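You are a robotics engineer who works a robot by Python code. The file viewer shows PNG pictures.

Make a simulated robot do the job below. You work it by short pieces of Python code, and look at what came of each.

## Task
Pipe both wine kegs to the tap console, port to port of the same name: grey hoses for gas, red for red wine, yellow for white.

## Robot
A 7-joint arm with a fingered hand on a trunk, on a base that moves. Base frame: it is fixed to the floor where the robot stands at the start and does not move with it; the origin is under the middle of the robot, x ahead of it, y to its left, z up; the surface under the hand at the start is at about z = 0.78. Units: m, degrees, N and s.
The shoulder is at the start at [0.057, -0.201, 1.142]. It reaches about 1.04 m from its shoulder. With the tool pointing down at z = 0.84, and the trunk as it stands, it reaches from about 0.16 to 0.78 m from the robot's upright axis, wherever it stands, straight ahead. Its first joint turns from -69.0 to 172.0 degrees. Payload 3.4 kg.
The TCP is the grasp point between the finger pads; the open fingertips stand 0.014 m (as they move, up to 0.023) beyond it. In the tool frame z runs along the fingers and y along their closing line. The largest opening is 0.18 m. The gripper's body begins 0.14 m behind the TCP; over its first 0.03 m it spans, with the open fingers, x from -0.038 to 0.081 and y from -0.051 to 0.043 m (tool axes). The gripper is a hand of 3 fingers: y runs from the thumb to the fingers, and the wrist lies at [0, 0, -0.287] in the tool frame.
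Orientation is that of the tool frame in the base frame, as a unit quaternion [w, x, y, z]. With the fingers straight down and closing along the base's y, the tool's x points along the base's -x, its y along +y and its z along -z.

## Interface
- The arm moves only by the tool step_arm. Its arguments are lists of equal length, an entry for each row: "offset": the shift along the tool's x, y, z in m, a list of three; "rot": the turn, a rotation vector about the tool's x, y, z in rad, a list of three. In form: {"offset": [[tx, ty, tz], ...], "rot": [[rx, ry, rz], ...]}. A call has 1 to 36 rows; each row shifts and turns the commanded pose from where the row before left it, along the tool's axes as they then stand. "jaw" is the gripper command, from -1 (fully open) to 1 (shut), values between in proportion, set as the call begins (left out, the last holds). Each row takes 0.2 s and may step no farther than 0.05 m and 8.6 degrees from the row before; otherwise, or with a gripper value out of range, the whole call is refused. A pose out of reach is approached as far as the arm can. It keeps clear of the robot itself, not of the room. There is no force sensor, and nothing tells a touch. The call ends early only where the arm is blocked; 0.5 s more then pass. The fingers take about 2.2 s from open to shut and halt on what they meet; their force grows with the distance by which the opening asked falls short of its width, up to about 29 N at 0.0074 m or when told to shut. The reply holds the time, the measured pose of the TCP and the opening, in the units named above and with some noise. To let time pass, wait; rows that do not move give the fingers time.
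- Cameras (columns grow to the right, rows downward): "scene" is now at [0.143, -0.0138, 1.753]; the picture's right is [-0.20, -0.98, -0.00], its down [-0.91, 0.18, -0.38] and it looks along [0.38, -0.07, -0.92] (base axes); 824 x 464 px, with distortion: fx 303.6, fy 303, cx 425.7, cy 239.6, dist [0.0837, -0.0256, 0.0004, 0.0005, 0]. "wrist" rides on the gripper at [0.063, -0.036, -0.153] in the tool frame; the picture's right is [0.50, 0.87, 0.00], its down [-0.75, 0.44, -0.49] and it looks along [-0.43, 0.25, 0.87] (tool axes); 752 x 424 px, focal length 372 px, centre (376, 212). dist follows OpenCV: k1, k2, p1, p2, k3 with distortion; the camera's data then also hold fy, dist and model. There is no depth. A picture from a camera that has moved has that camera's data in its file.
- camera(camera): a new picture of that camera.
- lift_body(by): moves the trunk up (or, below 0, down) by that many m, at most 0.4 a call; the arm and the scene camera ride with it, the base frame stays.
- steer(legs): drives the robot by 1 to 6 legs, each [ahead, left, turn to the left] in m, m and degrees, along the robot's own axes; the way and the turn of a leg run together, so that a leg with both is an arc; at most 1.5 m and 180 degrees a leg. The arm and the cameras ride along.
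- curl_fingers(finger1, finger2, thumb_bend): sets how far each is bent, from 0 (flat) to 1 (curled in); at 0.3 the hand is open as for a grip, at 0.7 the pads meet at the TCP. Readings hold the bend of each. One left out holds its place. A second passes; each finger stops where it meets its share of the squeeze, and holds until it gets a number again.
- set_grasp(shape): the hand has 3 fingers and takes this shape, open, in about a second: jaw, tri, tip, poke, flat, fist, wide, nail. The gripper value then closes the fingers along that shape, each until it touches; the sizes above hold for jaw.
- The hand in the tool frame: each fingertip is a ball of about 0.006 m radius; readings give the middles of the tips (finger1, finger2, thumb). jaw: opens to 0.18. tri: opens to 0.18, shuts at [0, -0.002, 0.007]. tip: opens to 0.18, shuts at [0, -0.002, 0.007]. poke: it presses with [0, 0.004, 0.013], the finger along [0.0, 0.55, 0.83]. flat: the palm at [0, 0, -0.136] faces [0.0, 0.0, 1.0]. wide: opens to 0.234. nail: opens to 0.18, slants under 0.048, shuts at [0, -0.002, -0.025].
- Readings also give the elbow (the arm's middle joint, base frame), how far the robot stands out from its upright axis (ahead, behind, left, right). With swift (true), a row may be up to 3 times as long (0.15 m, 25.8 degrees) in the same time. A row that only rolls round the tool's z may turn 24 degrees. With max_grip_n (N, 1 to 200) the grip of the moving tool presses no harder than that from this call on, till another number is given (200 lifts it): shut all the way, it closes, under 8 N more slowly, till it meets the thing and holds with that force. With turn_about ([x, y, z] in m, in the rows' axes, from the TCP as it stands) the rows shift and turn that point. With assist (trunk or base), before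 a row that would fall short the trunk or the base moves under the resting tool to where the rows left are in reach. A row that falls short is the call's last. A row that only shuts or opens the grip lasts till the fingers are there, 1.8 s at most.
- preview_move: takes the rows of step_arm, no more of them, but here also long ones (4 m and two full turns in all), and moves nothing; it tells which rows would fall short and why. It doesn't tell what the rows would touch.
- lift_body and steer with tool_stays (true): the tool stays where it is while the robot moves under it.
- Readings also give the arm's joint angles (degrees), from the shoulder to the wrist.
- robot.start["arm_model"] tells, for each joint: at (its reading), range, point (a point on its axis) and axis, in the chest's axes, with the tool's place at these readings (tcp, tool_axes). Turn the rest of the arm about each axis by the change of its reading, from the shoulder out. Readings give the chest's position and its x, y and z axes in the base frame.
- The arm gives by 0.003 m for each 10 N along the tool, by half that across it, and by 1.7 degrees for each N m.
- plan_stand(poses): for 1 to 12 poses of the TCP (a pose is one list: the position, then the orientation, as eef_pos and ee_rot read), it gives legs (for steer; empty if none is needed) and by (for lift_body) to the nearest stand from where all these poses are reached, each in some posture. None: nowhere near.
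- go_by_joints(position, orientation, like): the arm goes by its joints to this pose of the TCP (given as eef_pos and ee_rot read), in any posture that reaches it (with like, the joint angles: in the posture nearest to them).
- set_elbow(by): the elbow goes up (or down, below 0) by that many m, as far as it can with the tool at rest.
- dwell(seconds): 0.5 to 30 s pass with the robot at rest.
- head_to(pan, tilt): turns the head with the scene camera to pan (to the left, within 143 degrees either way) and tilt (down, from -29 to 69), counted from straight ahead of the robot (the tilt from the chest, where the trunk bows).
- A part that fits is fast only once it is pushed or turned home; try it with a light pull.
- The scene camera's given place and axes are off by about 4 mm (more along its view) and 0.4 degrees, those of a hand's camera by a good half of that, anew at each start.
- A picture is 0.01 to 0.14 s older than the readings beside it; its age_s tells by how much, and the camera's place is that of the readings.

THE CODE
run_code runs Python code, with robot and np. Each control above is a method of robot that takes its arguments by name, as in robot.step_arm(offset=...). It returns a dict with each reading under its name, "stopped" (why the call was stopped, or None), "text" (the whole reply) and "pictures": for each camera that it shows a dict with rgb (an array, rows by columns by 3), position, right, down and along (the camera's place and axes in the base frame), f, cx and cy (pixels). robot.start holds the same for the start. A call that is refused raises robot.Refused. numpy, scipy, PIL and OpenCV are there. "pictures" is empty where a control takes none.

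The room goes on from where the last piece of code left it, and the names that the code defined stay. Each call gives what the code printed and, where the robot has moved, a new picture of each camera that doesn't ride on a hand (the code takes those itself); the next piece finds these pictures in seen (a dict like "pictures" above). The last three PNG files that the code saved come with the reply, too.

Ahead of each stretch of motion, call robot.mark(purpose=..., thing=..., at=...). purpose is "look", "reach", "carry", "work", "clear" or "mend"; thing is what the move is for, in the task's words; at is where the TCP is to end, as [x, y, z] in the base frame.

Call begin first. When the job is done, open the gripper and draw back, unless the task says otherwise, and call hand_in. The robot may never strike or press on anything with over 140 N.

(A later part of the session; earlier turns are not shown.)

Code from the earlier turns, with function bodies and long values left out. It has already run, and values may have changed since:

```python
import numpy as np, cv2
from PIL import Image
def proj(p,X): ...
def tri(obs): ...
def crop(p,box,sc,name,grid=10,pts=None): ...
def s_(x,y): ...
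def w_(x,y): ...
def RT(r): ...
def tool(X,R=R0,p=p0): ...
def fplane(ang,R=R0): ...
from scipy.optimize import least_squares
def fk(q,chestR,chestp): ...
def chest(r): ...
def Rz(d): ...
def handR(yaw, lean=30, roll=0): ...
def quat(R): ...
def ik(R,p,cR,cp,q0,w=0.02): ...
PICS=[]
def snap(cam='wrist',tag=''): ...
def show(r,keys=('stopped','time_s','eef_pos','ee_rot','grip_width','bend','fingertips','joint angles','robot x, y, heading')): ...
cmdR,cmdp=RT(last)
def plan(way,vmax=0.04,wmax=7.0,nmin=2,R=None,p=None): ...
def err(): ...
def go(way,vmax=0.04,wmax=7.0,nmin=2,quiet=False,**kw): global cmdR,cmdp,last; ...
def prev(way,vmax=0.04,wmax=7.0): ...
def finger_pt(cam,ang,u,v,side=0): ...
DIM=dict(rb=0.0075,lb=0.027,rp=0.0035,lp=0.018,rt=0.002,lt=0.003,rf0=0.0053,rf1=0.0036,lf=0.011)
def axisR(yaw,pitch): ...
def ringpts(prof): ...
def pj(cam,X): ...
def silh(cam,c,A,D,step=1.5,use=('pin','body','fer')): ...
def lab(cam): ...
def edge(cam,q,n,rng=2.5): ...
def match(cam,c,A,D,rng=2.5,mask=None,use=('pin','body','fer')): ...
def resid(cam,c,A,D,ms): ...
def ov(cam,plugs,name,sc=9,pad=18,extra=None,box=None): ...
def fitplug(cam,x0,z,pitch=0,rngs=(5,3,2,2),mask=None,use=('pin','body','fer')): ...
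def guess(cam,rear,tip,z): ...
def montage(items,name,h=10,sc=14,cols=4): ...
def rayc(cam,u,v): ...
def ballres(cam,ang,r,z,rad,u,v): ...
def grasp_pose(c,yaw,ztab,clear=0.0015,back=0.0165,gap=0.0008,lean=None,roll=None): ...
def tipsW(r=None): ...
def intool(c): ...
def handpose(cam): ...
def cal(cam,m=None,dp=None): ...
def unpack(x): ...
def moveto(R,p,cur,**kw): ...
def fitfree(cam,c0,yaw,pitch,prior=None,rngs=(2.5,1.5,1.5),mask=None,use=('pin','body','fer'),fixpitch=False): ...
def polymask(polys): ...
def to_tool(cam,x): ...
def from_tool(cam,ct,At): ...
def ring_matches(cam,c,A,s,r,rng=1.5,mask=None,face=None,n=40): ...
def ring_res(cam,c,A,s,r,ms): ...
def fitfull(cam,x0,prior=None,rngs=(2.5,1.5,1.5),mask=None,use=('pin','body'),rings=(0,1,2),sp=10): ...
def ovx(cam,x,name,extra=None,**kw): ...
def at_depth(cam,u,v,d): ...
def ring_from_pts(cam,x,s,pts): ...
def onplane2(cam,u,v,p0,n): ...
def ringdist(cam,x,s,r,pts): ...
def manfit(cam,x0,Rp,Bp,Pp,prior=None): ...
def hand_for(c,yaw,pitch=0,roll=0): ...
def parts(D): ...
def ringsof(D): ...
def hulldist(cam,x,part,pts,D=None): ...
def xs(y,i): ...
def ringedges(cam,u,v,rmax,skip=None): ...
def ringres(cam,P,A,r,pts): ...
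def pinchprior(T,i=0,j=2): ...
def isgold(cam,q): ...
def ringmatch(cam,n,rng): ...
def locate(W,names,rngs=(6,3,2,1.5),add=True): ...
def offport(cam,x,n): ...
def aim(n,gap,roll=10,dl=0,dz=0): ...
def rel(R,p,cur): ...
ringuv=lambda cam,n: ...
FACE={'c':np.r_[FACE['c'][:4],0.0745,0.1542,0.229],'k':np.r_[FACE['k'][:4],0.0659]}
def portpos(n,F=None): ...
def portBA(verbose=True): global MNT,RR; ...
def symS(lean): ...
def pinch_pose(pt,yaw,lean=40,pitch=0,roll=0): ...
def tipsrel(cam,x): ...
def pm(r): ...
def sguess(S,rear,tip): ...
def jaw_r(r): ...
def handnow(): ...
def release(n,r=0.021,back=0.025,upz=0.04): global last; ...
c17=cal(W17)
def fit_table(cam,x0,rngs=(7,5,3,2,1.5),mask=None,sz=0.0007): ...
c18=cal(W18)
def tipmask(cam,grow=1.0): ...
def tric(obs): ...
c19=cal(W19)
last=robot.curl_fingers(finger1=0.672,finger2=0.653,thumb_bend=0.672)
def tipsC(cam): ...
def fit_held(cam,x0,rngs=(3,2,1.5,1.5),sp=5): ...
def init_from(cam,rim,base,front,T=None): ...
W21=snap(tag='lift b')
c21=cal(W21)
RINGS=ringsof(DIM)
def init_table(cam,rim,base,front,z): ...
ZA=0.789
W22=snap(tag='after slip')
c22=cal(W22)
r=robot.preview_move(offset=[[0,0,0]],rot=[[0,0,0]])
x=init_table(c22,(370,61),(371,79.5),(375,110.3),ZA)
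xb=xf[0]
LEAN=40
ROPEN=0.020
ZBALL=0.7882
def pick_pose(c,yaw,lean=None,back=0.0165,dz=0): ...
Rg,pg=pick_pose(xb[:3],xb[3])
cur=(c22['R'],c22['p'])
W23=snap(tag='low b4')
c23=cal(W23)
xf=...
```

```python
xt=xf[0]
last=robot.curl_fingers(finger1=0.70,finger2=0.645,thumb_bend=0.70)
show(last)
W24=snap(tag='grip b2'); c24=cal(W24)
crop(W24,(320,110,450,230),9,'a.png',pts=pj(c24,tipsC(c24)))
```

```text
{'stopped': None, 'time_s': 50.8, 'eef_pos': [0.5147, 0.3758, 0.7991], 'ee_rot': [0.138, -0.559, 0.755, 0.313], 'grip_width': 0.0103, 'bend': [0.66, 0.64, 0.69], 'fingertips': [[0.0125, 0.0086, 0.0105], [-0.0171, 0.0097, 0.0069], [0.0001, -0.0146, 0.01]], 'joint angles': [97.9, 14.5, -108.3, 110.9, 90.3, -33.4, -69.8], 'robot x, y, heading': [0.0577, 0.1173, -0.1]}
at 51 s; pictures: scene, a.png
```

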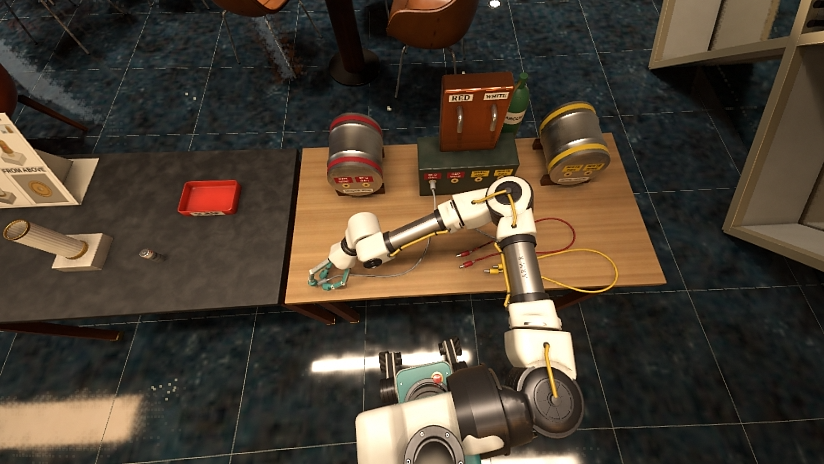

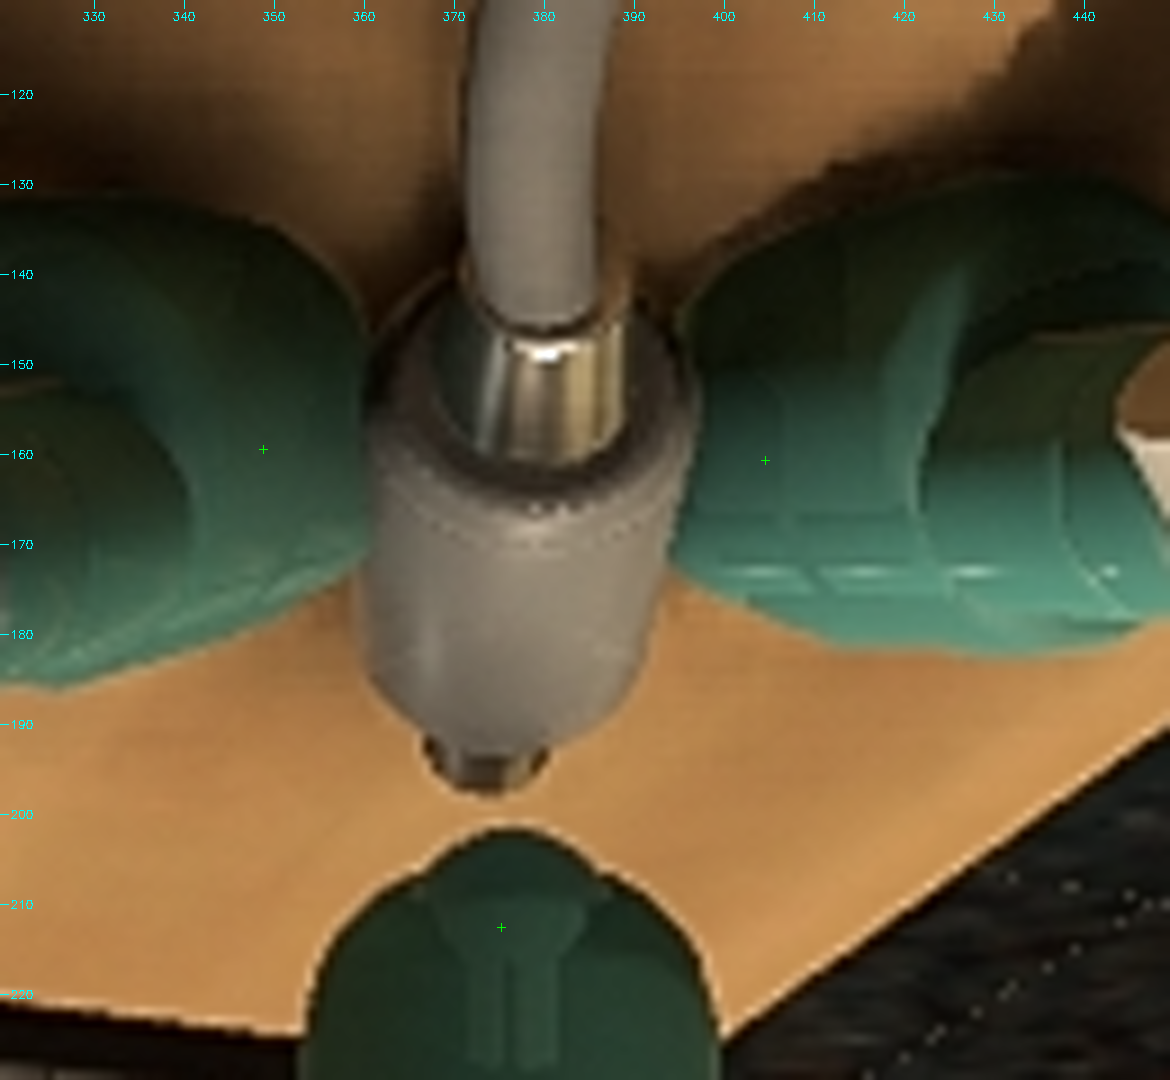

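```python
xg=fit_held(c24,init_from(c24,(380,148.5),(379,165.5),(375,193.3))); print(xg,tipsrel(c24,xg[0]))
ct,At=to_tool(c24,xg[0])
robot.mark(purpose='carry',thing='grey hose, second plug to the red keg RED GAS port',at=hand_for(portpos('k1')[0],FACE['k'][3])[1].tolist())
go([(cmdR,cmdp+[0.003,-0.001,0.02])],vmax=0.008)
show(last)
W25=snap(tag='lift b2'); c25=cal(W25)
ovx(c25,from_tool(c25,ct,At),'a.png',pad=30,sc=10)
```

```text
(array([ 0.5104,  0.3933,  0.7881, 99.2608, -0.3208]), array([0.0002, 0.0009, 0.0004, 0.143 , 0.2396]), 108, np.float64(0.45293569944360623)) [[-17.7  12.6  -1.5]
 [  0.8   0.   18.2]
 [-17.  -13.7  -1.6]]
rows 4 t 52.2 pos [0.5188, 0.374, 0.8167] err mm,deg [-0.85  0.85 -3.48] [ 0.07  0.24 -0.07] q [99.7, 14.9, -107.1, 111.3, 93.3, -34.5, -70.9] w 0.0105
{'stopped': None, 'time_s': 52.2, 'eef_pos': [0.5188, 0.374, 0.8167], 'ee_rot': [0.136, -0.559, 0.756, 0.313], 'grip_width': 0.0105, 'bend': [0.66, 0.64, 0.69], 'fingertips': [[0.0118, 0.0088, 0.0096], [-0.0171, 0.0097, 0.0069], [0.0001, -0.0153, 0.0102]], 'joint angles': [99.7, 14.9, -107.1, 111.3, 93.3, -34.5, -70.9], 'robot x, y, heading': [0.0577, 0.1174, -0.1]}
at 52 s; pictures: scene, a.png
```

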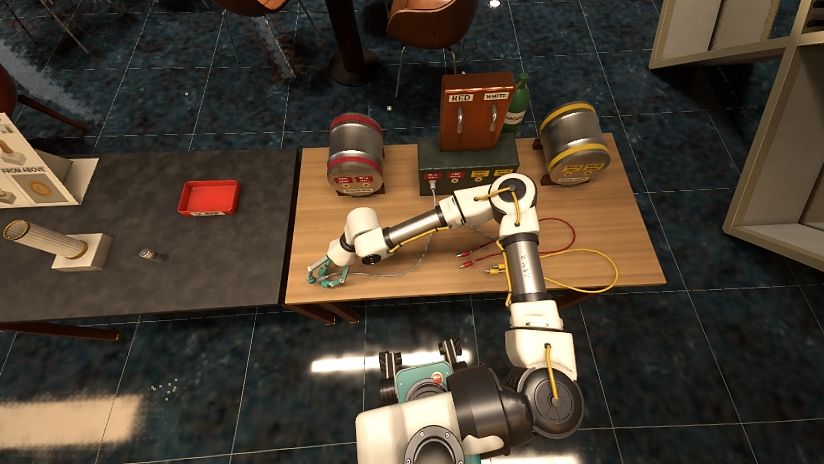

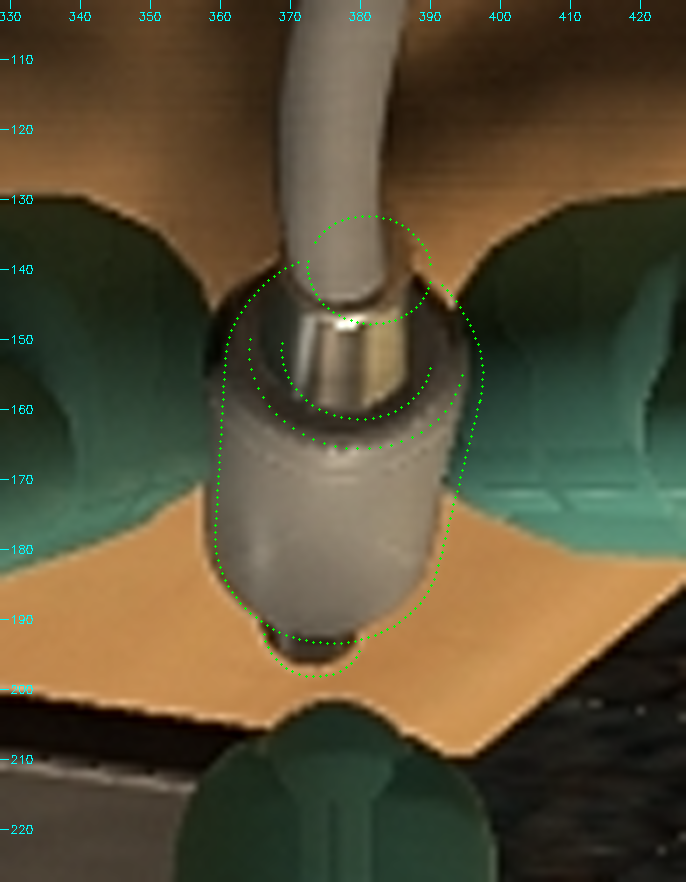

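```python
xg=fit_held(c25,from_tool(c25,ct,At),rngs=(4,3,2,1.5)); print(xg,tipsrel(c25,xg[0]))
ct,At=to_tool(c25,xg[0])
portBA()
c25=cal(W25); cur=(c25['R'],c25['p'])
way=[rel(*hand_for([0.56,0.365,0.86],75),cur),rel(*hand_for([0.64,0.28,0.878],30),cur),rel(*aim('k1',0.05,0,dl=0.012),cur),rel(*aim('k1',0.015,0),cur)]
print(prev(way,vmax=0.03,wmax=6))
```

```text
(array([  0.5159,   0.3899,   0.8068, 100.0042,  -1.1323]), array([0.0002, 0.001 , 0.0005, 0.1525, 0.2481]), 110, np.float64(0.5206635957332346)) [[-15.8  13.4  -0.6]
 [  2.4   0.7  18.1]
 [-15.5 -13.3  -2.3]]
mount [-0.06 -0.37 -1.75] [-0.09  0.11  0.11] ring 0.0124 -0.21 res 0.26
c [ 0.7574 -0.0312  0.8759 -8.4115  0.0749  0.1547  0.2293] sd [0.0007 0.0006 0.0007 0.1095 0.0002 0.0003 0.0005]
k [ 0.7996  0.2547  0.8761 -8.4398  0.0664] sd [0.0009 0.0008 0.0007 0.1692 0.0002]
('every row is in reach\nfingertips at the last pose, as now bent (base frame): [[0.743, 0.209, 0.877], [0.76, 0.195, 0.896], [0.74, 0.183, 0.876]]', 22)
at 52 s; pictures: scene
```

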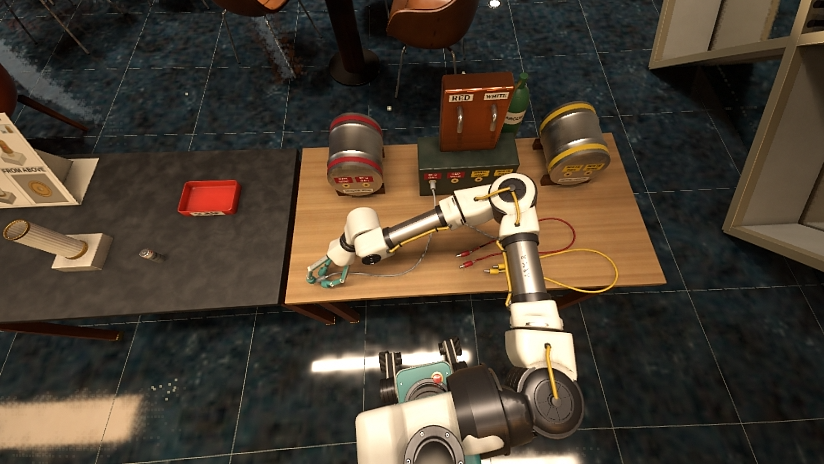

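```python
go(way,vmax=0.03,wmax=6)
show(last)
W26=snap(tag='near k1'); c26=locate(W26,['k0','k1','c1'])
x=from_tool(c26,ct,At); offport(c26,x,'k1')
xg=fit_held(c26,x,rngs=(3,2,1.5)); print(xg,tipsrel(c26,xg[0])); offport(c26,xg[0],'k1')
crop(W26,(0,0,752,424),2,'a.png',grid=50,pts=c26['ringpts'])
ovx(c26,xg[0],'b.png',pad=20,sc=11,extra=ringuv(c26,'k1'))
```

```text
rows 22 t 57.5 pos [0.7404, 0.1954, 0.8886] err mm,deg [-0.64 -0.55 -0.6 ] [-0.01  0.01 -0.09] q [95.1, 14.1, -99.9, 108.4, 44.6, -90.0, 43.5] w 0.0105
{'stopped': None, 'time_s': 57.5, 'eef_pos': [0.7404, 0.1954, 0.8886], 'ee_rot': [0.342, 0.285, 0.893, 0.072], 'grip_width': 0.0105, 'bend': [0.66, 0.64, 0.69], 'fingertips': [[0.0118, 0.0088, 0.0096], [-0.0171, 0.0097, 0.0069], [0.0001, -0.0153, 0.0102]], 'joint angles': [95.1, 14.1, -99.9, 108.4, 44.6, -90.0, 43.5], 'robot x, y, heading': [0.0577, 0.1173, -0.1]}
rings {'k0': 30, 'k1': 20} dp [-0.19  1.3   0.2   0.06 -0.02  0.06] res 0.28
tip from port (in, left, up) mm [-15.5   0.6   1.9] yaw,pitch off -0.0 -0.0
(array([ 0.7581,  0.1947,  0.8783, -7.4226,  3.2747]), array([0.0009, 0.0001, 0.0004, 0.1395, 0.251 ]), 113, np.float64(0.4378574936526353)) [[-16.7  13.4  -0. ]
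 [  2.2   0.4  17.7]
 [-17.  -13.4  -1.6]]
tip from port (in, left, up) mm [-14.3   1.3   3.2] yaw,pitch off 1.0 3.3
at 58 s; pictures: scene, a.png, b.png
```

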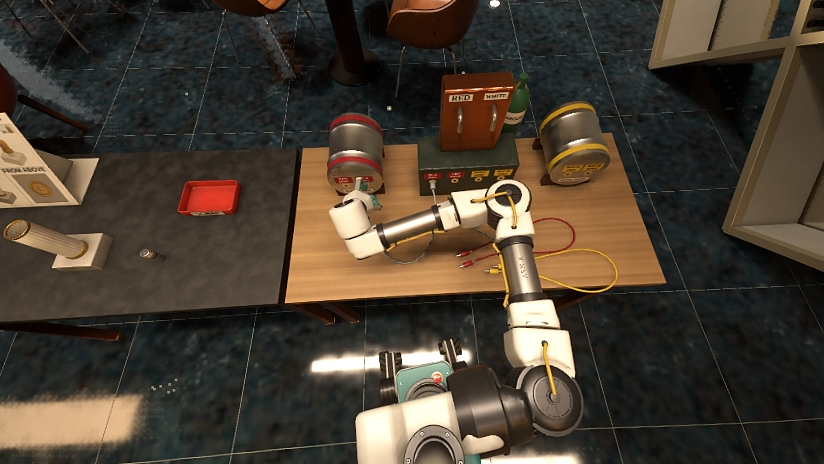

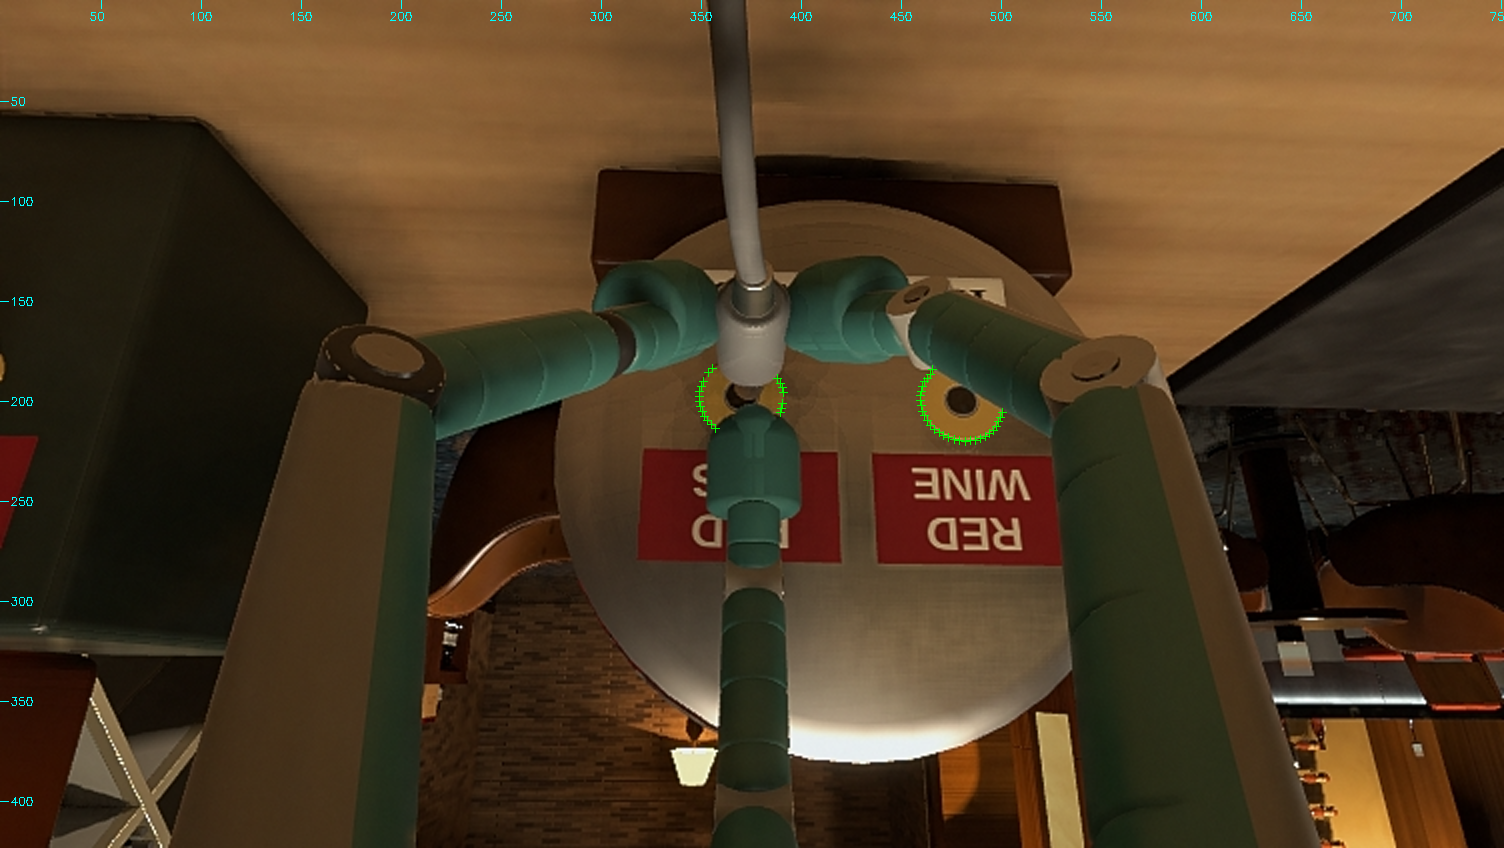

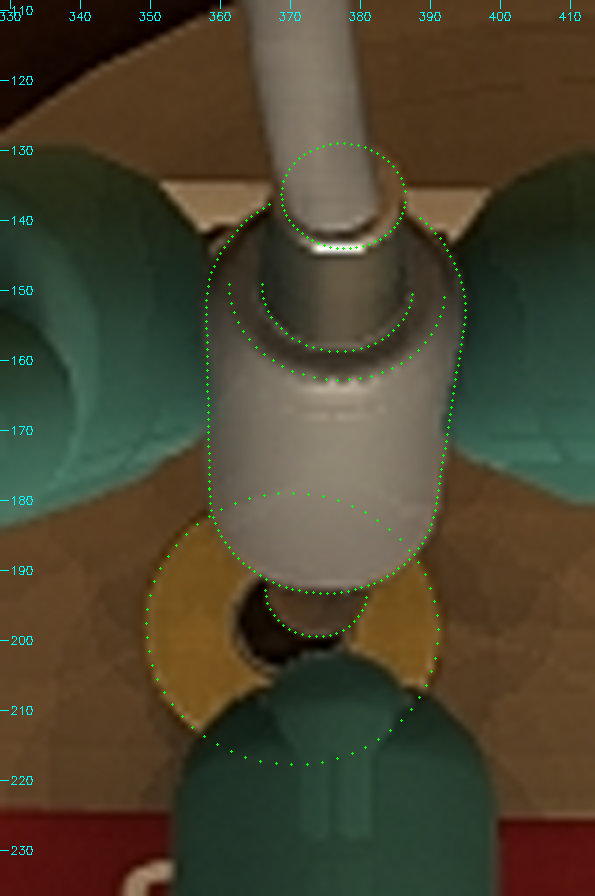

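```python
portBA(); c26=cal(W26)
xg=fit_held(c26,from_tool(c26,ct,At),rngs=(3,2,1.5)); offport(c26,xg[0],'k1')
ct,At=to_tool(c26,xg[0])
go([rel(*aim('k1',0.004,0),(c26['R'],c26['p']))],vmax=0.005,wmax=1.5)
def check(n,names,tag='',pic='b.png'):
    global ct,At,cn,xn
    W=snap(tag=tag+n); cn=locate(W,names,add=False)
    xg=fit_held(cn,from_tool(cn,ct,At),rngs=(3,2,1.5)); xn=xg[0]; print('n',xg[2],'res',round(xg[3],2),tipsrel(cn,xn).tolist())
    ct,At=to_tool(cn,xn); d=offport(cn,xn,n)
    ovx(cn,xn,pic,pad=20,sc=10,extra=ringuv(cn,n)); return d
d=check('k1',['k0','k1'])
```

```text
mount [-0.12 -0.35 -1.68] [-0.09  0.09  0.12] ring 0.01239 -0.22 res 0.26
c [ 0.7573 -0.0314  0.876  -8.4385  0.0748  0.1546  0.2292] sd [0.0007 0.0006 0.0007 0.1039 0.0002 0.0003 0.0005]
k [ 0.7996  0.2542  0.8762 -8.4558  0.0663] sd [0.0008 0.0007 0.0007 0.1607 0.0002]
tip from port (in, left, up) mm [-14.    1.3   3.1] yaw,pitch off 1.1 3.2
rows 4 t 58.8 pos [0.75, 0.1946, 0.8862] err mm,deg [-1.42  0.86 -1.93] [ 0.13 -0.08  0.02] q [95.1, 13.8, -98.1, 105.2, 48.3, -88.9, 41.1] w 0.0105
rings {'k0': 26} dp [-0.04  0.76  0.82  0.06 -0.04  0.04] res 0.23
n 113 res 0.39 [[-16.9, 13.5, 0.1], [2.2, 0.4, 17.6], [-17.3, -13.3, -1.6]]
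tip from port (in, left, up) mm [-4.8  1.   0.4] yaw,pitch off 0.2 0.6
at 59 s; pictures: scene, b.png
```

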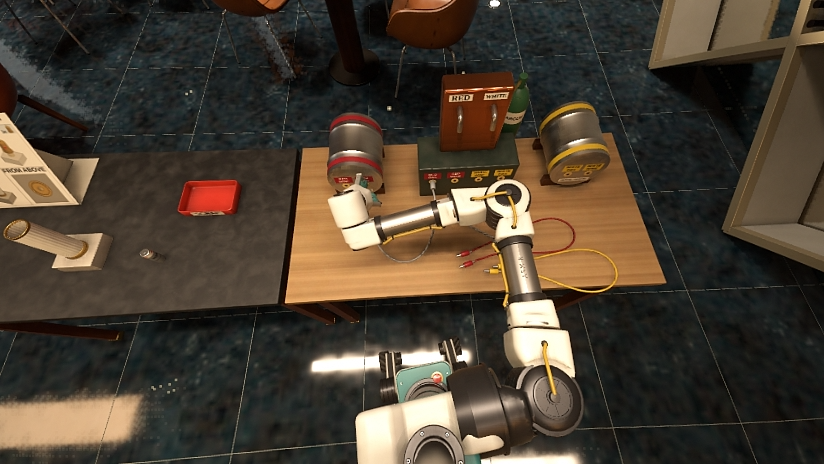

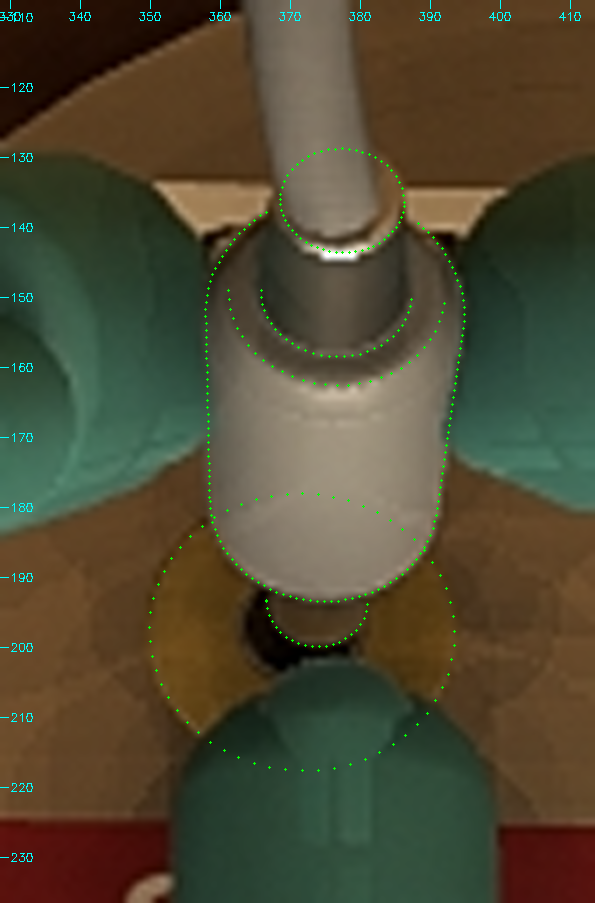

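```python
def slide_in(n,d,depth=0.0115):
    P,A=portpos(n); c=-np.array([0,d[1],d[2]])*1.15
    robot.mark(purpose='work',thing='hose plug into its port',at=(cmdp+A@(c+[depth-d[0],0,0])).tolist())
    go([(cmdR,cmdp+A@(c+[min(0.002,-d[0]*0.4),0,0])),(cmdR,cmdp+A@(c+[depth-d[0],0,0]))],vmax=0.004)
slide_in('k1',d)
show(last)
d=check('k1',['k0','k1'])
```

```text
rows 7 t 60.7 pos [0.7607, 0.1928, 0.8869] err mm,deg [-6.63  2.6  -0.8 ] [-0.15 -0.27  0.28] q [96.3, 13.7, -98.9, 103.4, 49.2, -87.3, 39.9] w 0.0105
{'stopped': None, 'time_s': 60.7, 'eef_pos': [0.7607, 0.1928, 0.8869], 'ee_rot': [0.319, 0.293, 0.899, 0.065], 'grip_width': 0.0105, 'bend': [0.66, 0.65, 0.68], 'fingertips': [[0.0129, 0.0069, 0.0104], [-0.0162, 0.0086, 0.008], [-0.0002, -0.0158, 0.0088]], 'joint angles': [96.3, 13.7, -98.9, 103.4, 49.2, -87.3, 39.9], 'robot x, y, heading': [0.0575, 0.1174, -0.1]}
rings {'k0': 16, 'k1': 14} dp [ 0.15 -0.31  0.35  0.19 -0.02 -0.11] res 0.25
n 82 res 0.58 [[-12.6, 12.7, -3.7], [6.2, 0.9, 15.4], [-12.1, -13.5, -2.3]]
tip from port (in, left, up) mm [ 1.  -1.2  0.1] yaw,pitch off -1.2 -3.2
at 61 s; pictures: scene, b.png
```

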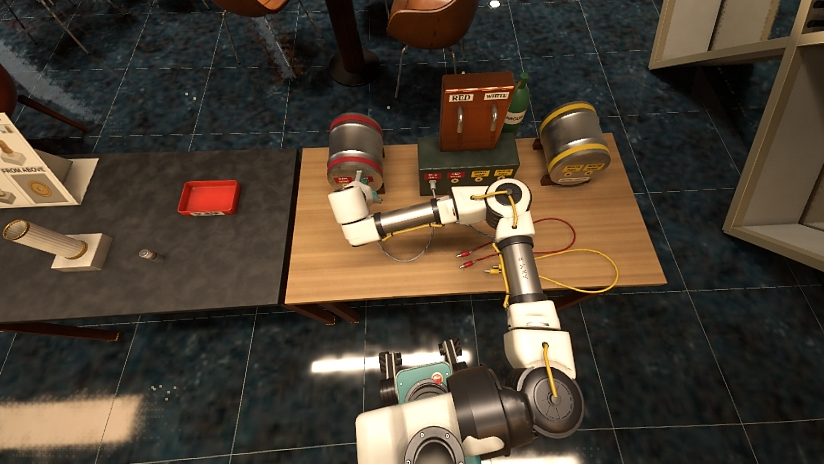

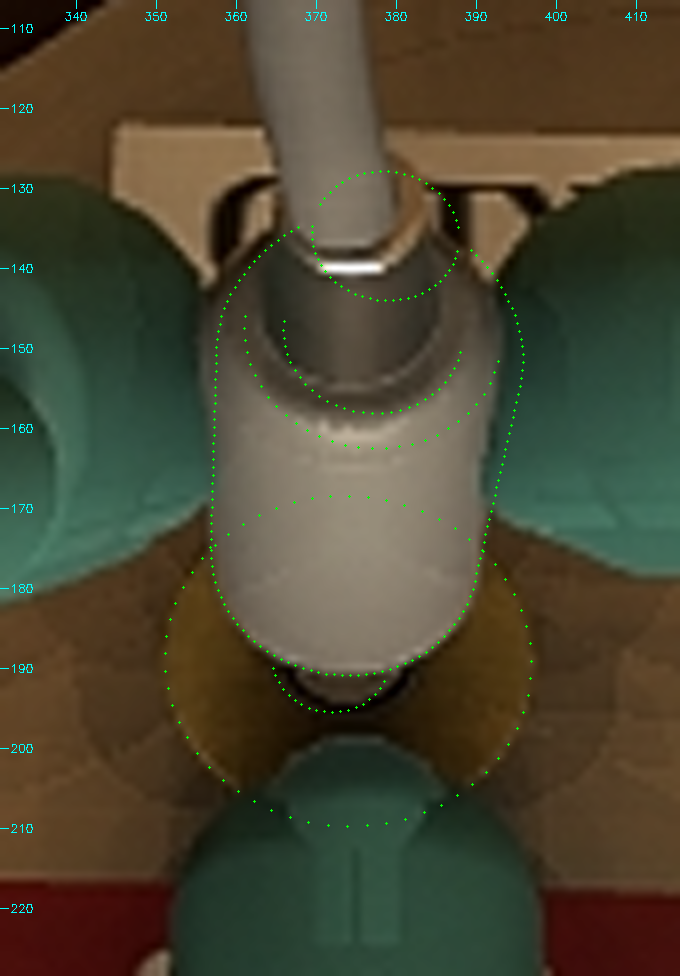

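```python
xg=fit_held(cn,init_from(cn,(374.5,140),(374.3,159),(374,190.7)),rngs=(2,1.5,1.5)); print(xg,tipsrel(cn,xg[0])); offport(cn,xg[0],'k1')
ovx(cn,xg[0],'b.png',pad=20,sc=10,extra=ringuv(cn,'k1'))
P,A=portpos('k1'); print(tipsrel(cn,np.r_[P,FACE['k'][3],0]))
crop(PICS[-1],(0,0,752,424),2,'a.png',grid=50,pts=cn['ringpts'])
```

```text
(array([ 0.7756,  0.19  ,  0.8764, -7.3389,  0.5685]), array([0.001 , 0.0001, 0.0004, 0.1563, 0.3242]), 104, np.float64(0.5584871952338191)) [[-14.9  13.1  -1.9]
 [  4.6   0.5  15.9]
 [-15.4 -13.1  -0.5]]
tip from port (in, left, up) mm [ 3.7 -0.4  0.3] yaw,pitch off 1.1 0.6
[[-29.5  12.1  -1.8]
 [ -9.9  -0.1  16.1]
 [-29.4 -14.1  -0.5]]
at 61 s; pictures: b.png, a.png
```

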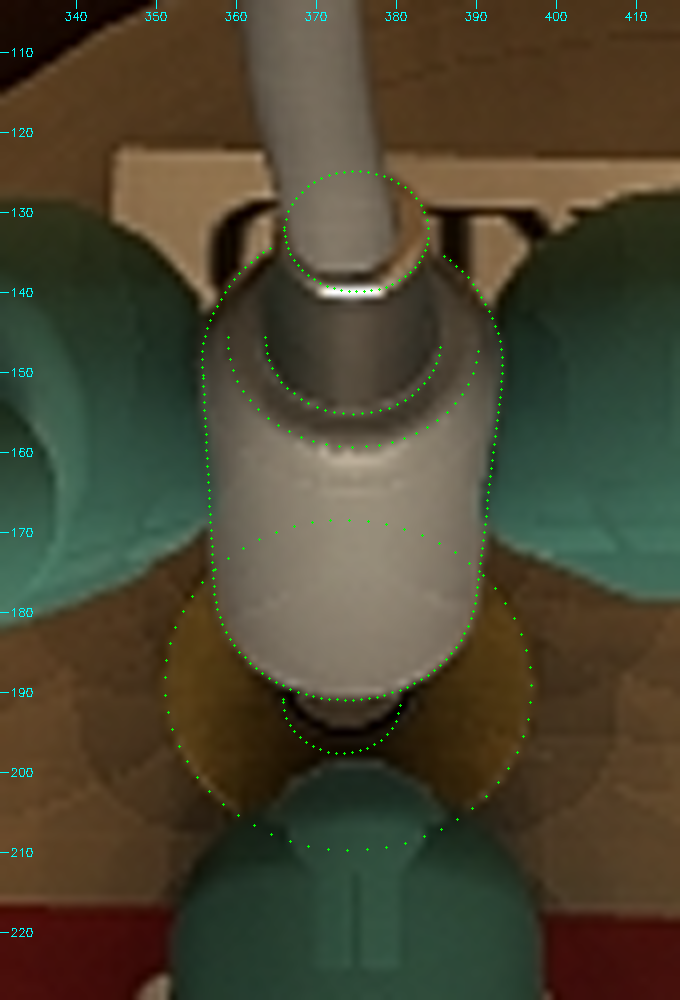

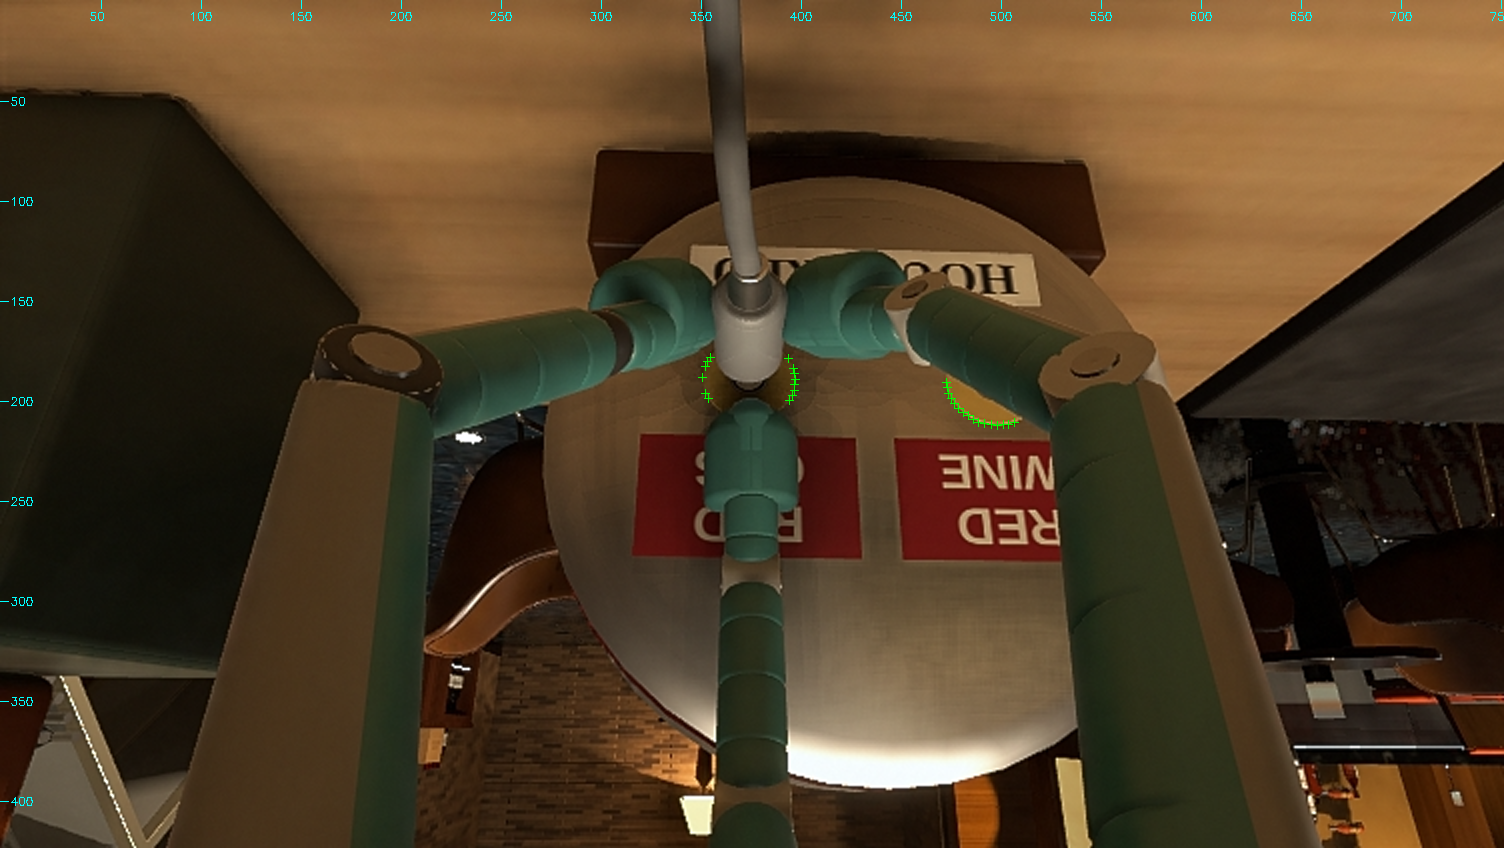

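```python
ct,At=to_tool(cn,xg[0])
last=robot.curl_fingers(finger2=0.665)
show(last); print(err())
d=check('k1',['k0','k1'])
print(tipsrel(cn,np.r_[P,FACE['k'][3],0]))
```

```text
{'stopped': None, 'time_s': 62.1, 'eef_pos': [0.7646, 0.1922, 0.8856], 'ee_rot': [0.318, 0.293, 0.9, 0.064], 'grip_width': 0.0105, 'bend': [0.66, 0.67, 0.69], 'fingertips': [[0.0123, 0.007, 0.0105], [-0.0122, 0.0064, 0.0084], [0.0005, -0.0145, 0.0098]], 'joint angles': [96.3, 13.7, -98.8, 103.0, 49.3, -87.1, 39.5], 'robot x, y, heading': [0.0577, 0.1174, -0.1]}
(array([-2.7302,  1.9983, -2.1004]), array([-0.2281, -0.1001,  0.2817]))
rings {'k0': 14, 'k1': 14} dp [-0.71 -0.05  0.46  0.09 -0.01 -0.02] res 0.28
n 56 res 0.4 [[-8.8, 12.8, -3.3], [5.6, -0.1, 11.8], [-10.1, -11.7, -3.0]]
tip from port (in, left, up) mm [ 1.7  0.5 -0.1] yaw,pitch off 3.1 -2.2
[[-25.9  11.8  -2.4]
 [-10.2  -0.3  12.2]
 [-25.8 -12.7  -2. ]]
at 62 s; pictures: scene, b.png
```

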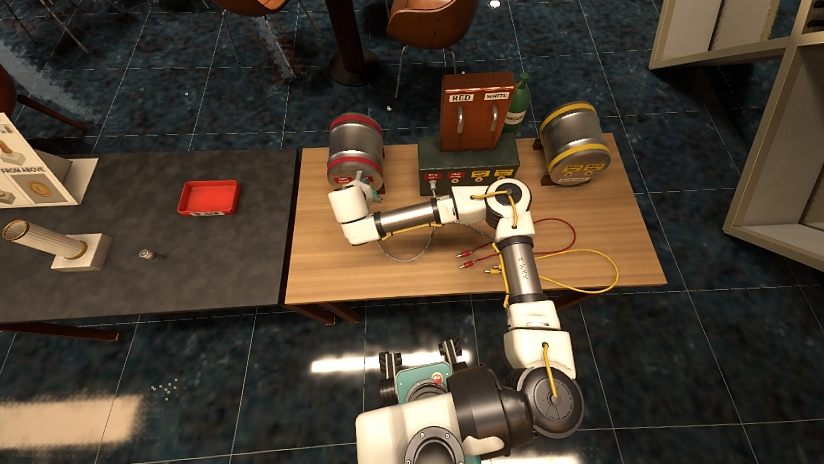

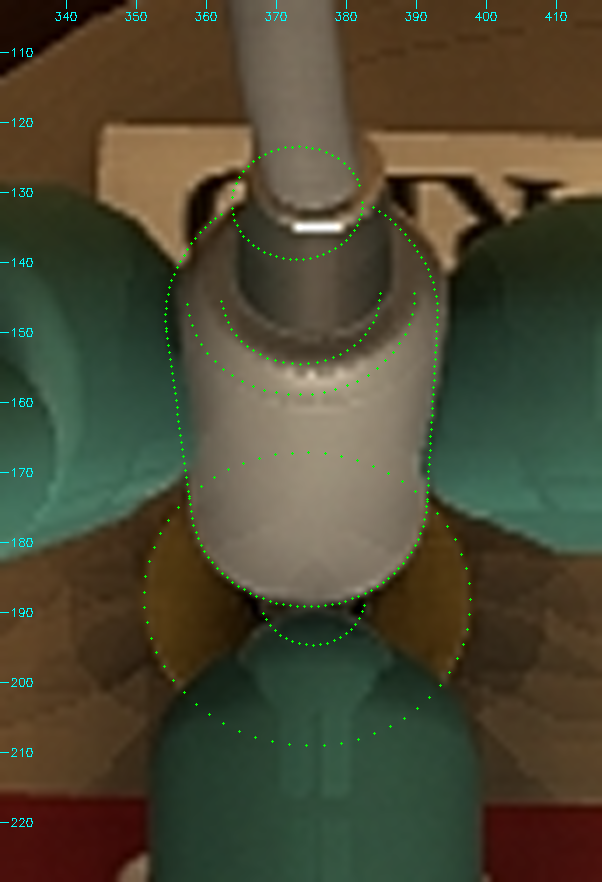

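```python
Wa,Wb=PICS[-2],PICS[-1]; print(Wa['tag'],Wb['tag'])
for W,pts in ((Wa,((374.5,140),(374.3,159),(374,190.7))),(Wb,((375.7,135),(375.3,154.7),(374.7,188.7)))):
    c=cal(W); x0=init_from(c,*pts)
    for dep in (1,3,5,7):
        pr=lambda y:[((y[:3]+axisR(y[3],y[4])[:,0]*0.018-P)@A[:,0]*1000-dep)/0.1]
        xg=fitfull(c,x0,prior=pr,rngs=(2,1.5,1.5),mask=tipmask(c)); print(dep,xg[2],round(xg[3],2),end=' '); offport(c,xg[0],'k1')
def gam(W,box,sc,g=0.5):
    x0,y0,x1,y1=box; return cv2.resize((255*(W['rgb'][y0:y1,x0:x1]/255.)**g).astype(np.uint8),None,fx=sc,fy=sc,interpolation=cv2.INTER_CUBIC)
Image.fromarray(np.hstack([gam(W,(348,165,402,220),9) for W in (PICS[-3],Wa,Wb)])).save('a.png')
```

```text
k1 k1
1 74 0.49 tip from port (in, left, up) mm [ 1.  -0.5  1.4] yaw,pitch off 0.7 -0.1
3 76 0.44 tip from port (in, left, up) mm [ 3.  -0.3  0.7] yaw,pitch off 1.1 0.4
5 74 0.44 tip from port (in, left, up) mm [ 5.  -0.2 -0.1] yaw,pitch off 1.2 0.9
7 76 0.51 tip from port (in, left, up) mm [ 7.  -0.2 -0.7] yaw,pitch off 1.2 1.5
1 80 0.45 tip from port (in, left, up) mm [ 1.  -0.3  1.3] yaw,pitch off 1.0 0.9
3 80 0.48 tip from port (in, left, up) mm [ 3.  -0.3  0.6] yaw,pitch off 1.0 1.4
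5 83 0.53 tip from port (in, left, up) mm [ 5.  -0.2 -0.1] yaw,pitch off 1.0 2.0
7 81 0.56 tip from port (in, left, up) mm [ 7.  -0.  -0.9] yaw,pitch off 1.1 2.6
at 62 s; pictures: a.png
```

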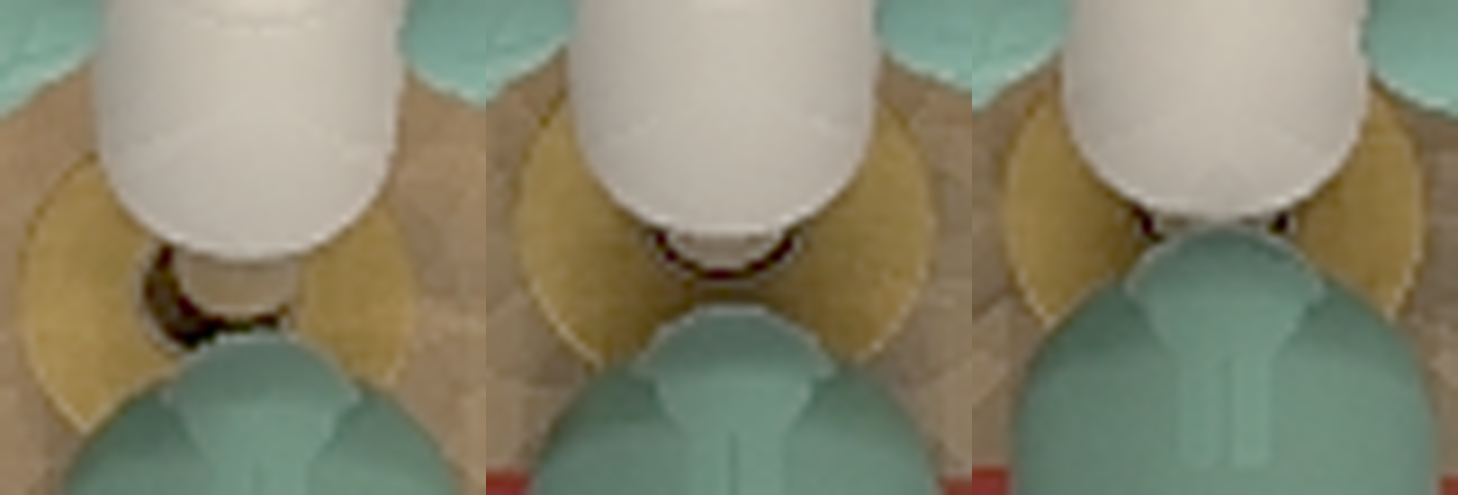

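```python
c=cal(Wb); pr=lambda y:[((y[:3]+axisR(y[3],y[4])[:,0]*0.018-P)@A[:,0]*1000-4.7)/0.1]
xg=fitfull(c,init_from(c,(375.7,135),(375.3,154.7),(374.7,188.7)),prior=pr,rngs=(2,1.5,1.5),mask=tipmask(c))[0]
ct,At=to_tool(c,xg); cur=(c['R'],c['p']); print(xg,tipsrel(c,xg))
yk=FACE['k'][3]
lay=np.r_[(P-A[:,0]*0.095)[:2],0.7905]
robot.mark(purpose='mend',thing='grey hose, second plug',at=hand_for(lay,yk,2)[1].tolist())
lag=np.array([0.0015,-0.001,0.001])
way=[(cmdR,cmdp-A[:,0]*0.018),rel(*hand_for(lay+A[:,0]*0.018+[0,0,0.045],yk,2),cur),rel(*hand_for(lay+[0,0,0.012],yk,2),cur),rel(*hand_for(lay-lag,yk,2),cur)]
go(way,vmax=0.014)
show(last)
W=snap(tag='laid b'); c=cal(W)
x=from_tool(c,ct,At); print(x,tipsC(c))
ovx(c,x,'a.png',pad=30,sc=10)
```

```text
[ 0.7766  0.1901  0.8756 -7.4195  1.9614] [[-12.4  12.5  -1.4]
 [  3.6   0.2  12.7]
 [-12.7 -12.   -1. ]]
rows 12 t 65.6 pos [0.6835, 0.2056, 0.801] err mm,deg [-1.61  1.66 -0.6 ] [0.13 0.24 0.27] q [88.7, 12.4, -105.3, 111.4, 40.5, -91.2, 52.4] w 0.0105
{'stopped': None, 'time_s': 65.6, 'eef_pos': [0.6835, 0.2056, 0.801], 'ee_rot': [0.315, 0.302, 0.897, 0.063], 'grip_width': 0.0105, 'bend': [0.66, 0.69, 0.69], 'fingertips': [[0.011, 0.0077, 0.0099], [-0.0067, 0.0054, 0.0043], [0.0005, -0.0145, 0.0098]], 'joint angles': [88.7, 12.4, -105.3, 111.4, 40.5, -91.2, 52.4], 'robot x, y, heading': [0.0576, 0.1174, -0.1]}
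[ 0.6957  0.2036  0.79   -8.4598  1.6001] [[0.6861 0.2177 0.7897]
 [0.6925 0.206  0.8028]
 [0.6814 0.1936 0.7886]]
at 66 s; pictures: scene, a.png
```

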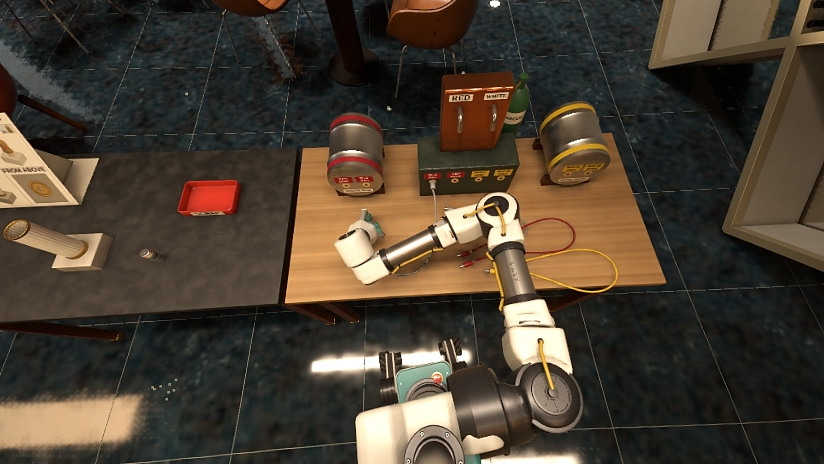

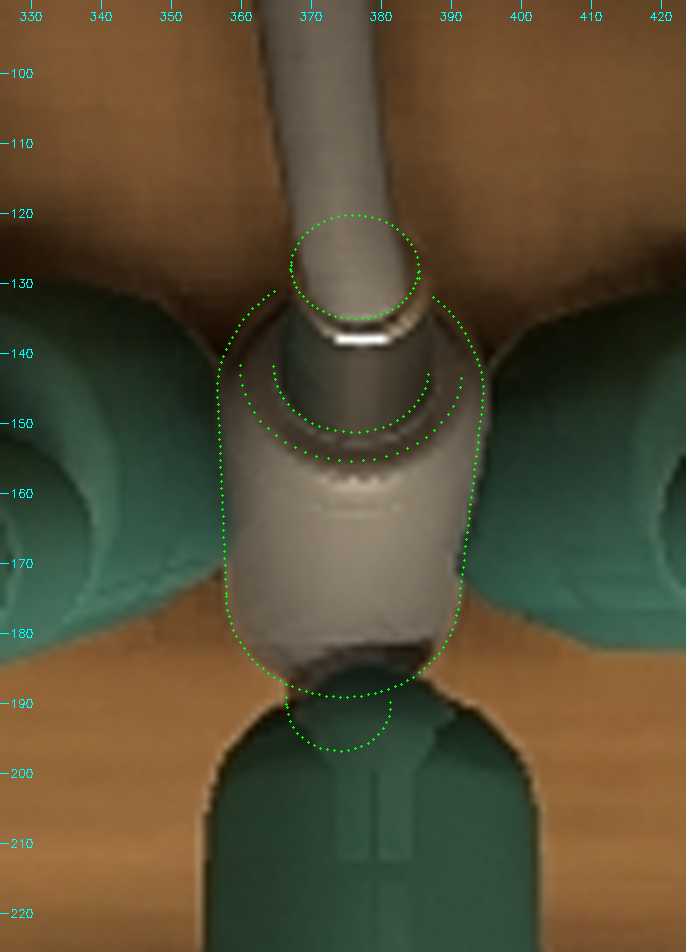

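```python
last=robot.curl_fingers(finger1=0.637,finger2=0.632,thumb_bend=0.637)
show(last)
W=snap(tag='open b'); c=cal(W)
crop(W,(320,100,440,220),8,'a.png',pts=pj(c,tipsC(c)))
```

```text
{'stopped': None, 'time_s': 67.0, 'eef_pos': [0.6835, 0.2041, 0.8044], 'ee_rot': [0.317, 0.301, 0.897, 0.061], 'grip_width': 0.0247, 'bend': [0.63, 0.63, 0.65], 'fingertips': [[0.0177, 0.0113, 0.0103], [-0.0187, 0.0126, 0.006], [0.0002, -0.025, 0.0107]], 'joint angles': [88.9, 12.3, -105.1, 111.2, 40.9, -91.5, 52.1], 'robot x, y, heading': [0.0576, 0.1173, -0.1]}
at 67 s; pictures: scene, a.png
```

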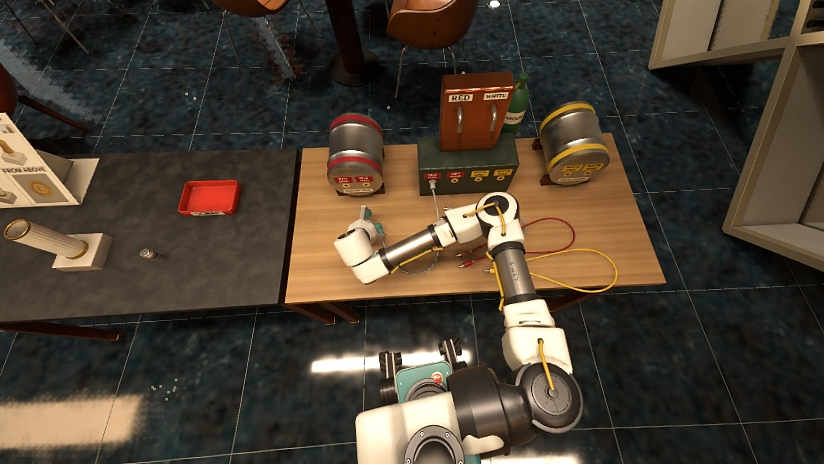

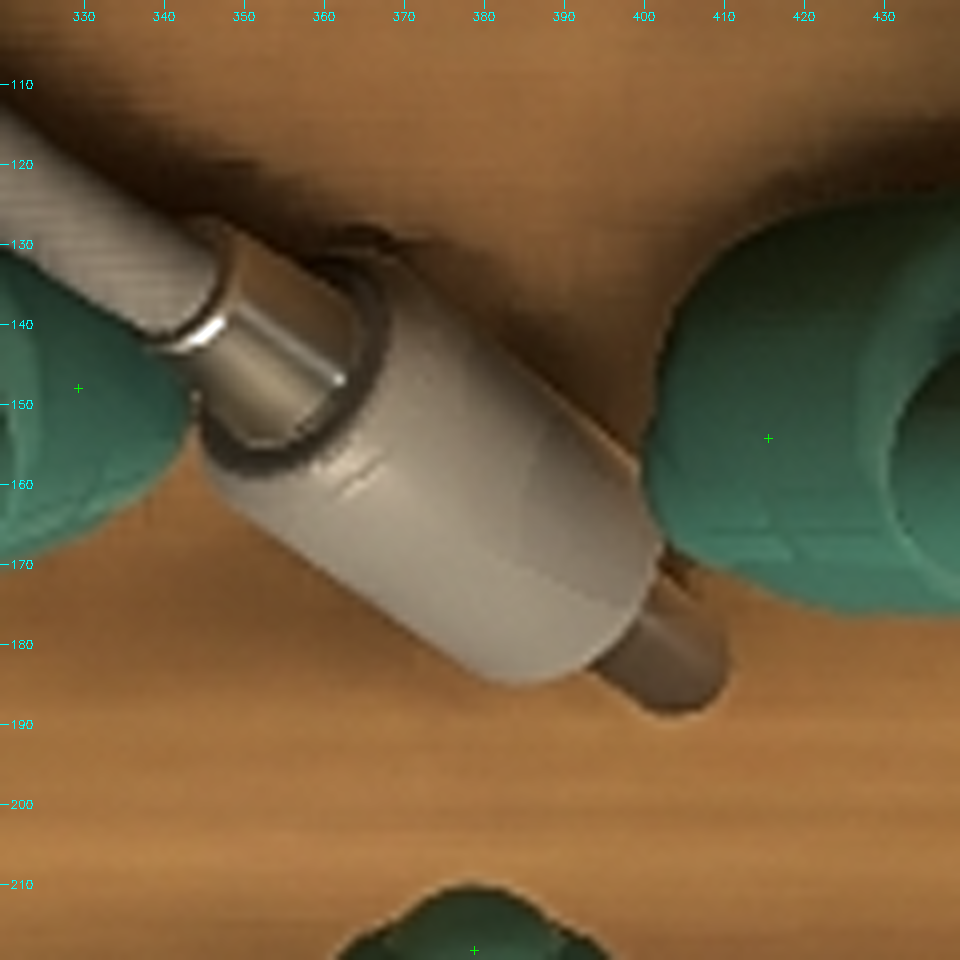

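```python
go([(cmdR,cmdp+Rz(yk)[:,0]*-0.012+[0,0,0.028])],vmax=0.012)
show(last)
W=snap(tag='above b'); c=cal(W)
crop(W,(280,40,480,220),5,'a.png',pts=pj(c,tipsC(c)))
```

```text
rows 4 t 68.3 pos [0.6722, 0.2069, 0.8292] err mm,deg [-1.04  1.2  -0.4 ] [0.13 0.24 0.27] q [90.3, 12.5, -102.9, 114.4, 42.9, -94.4, 52.6] w 0.0363
{'stopped': None, 'time_s': 68.3, 'eef_pos': [0.6722, 0.2069, 0.8292], 'ee_rot': [0.315, 0.302, 0.897, 0.063], 'grip_width': 0.0363, 'bend': [0.63, 0.63, 0.6], 'fingertips': [[0.0198, 0.0106, 0.0078], [-0.019, 0.0111, 0.0077], [0.0004, -0.0356, 0.0103]], 'joint angles': [90.3, 12.5, -102.9, 114.4, 42.9, -94.4, 52.6], 'robot x, y, heading': [0.0577, 0.1173, -0.1]}
at 68 s; pictures: scene, a.png
```

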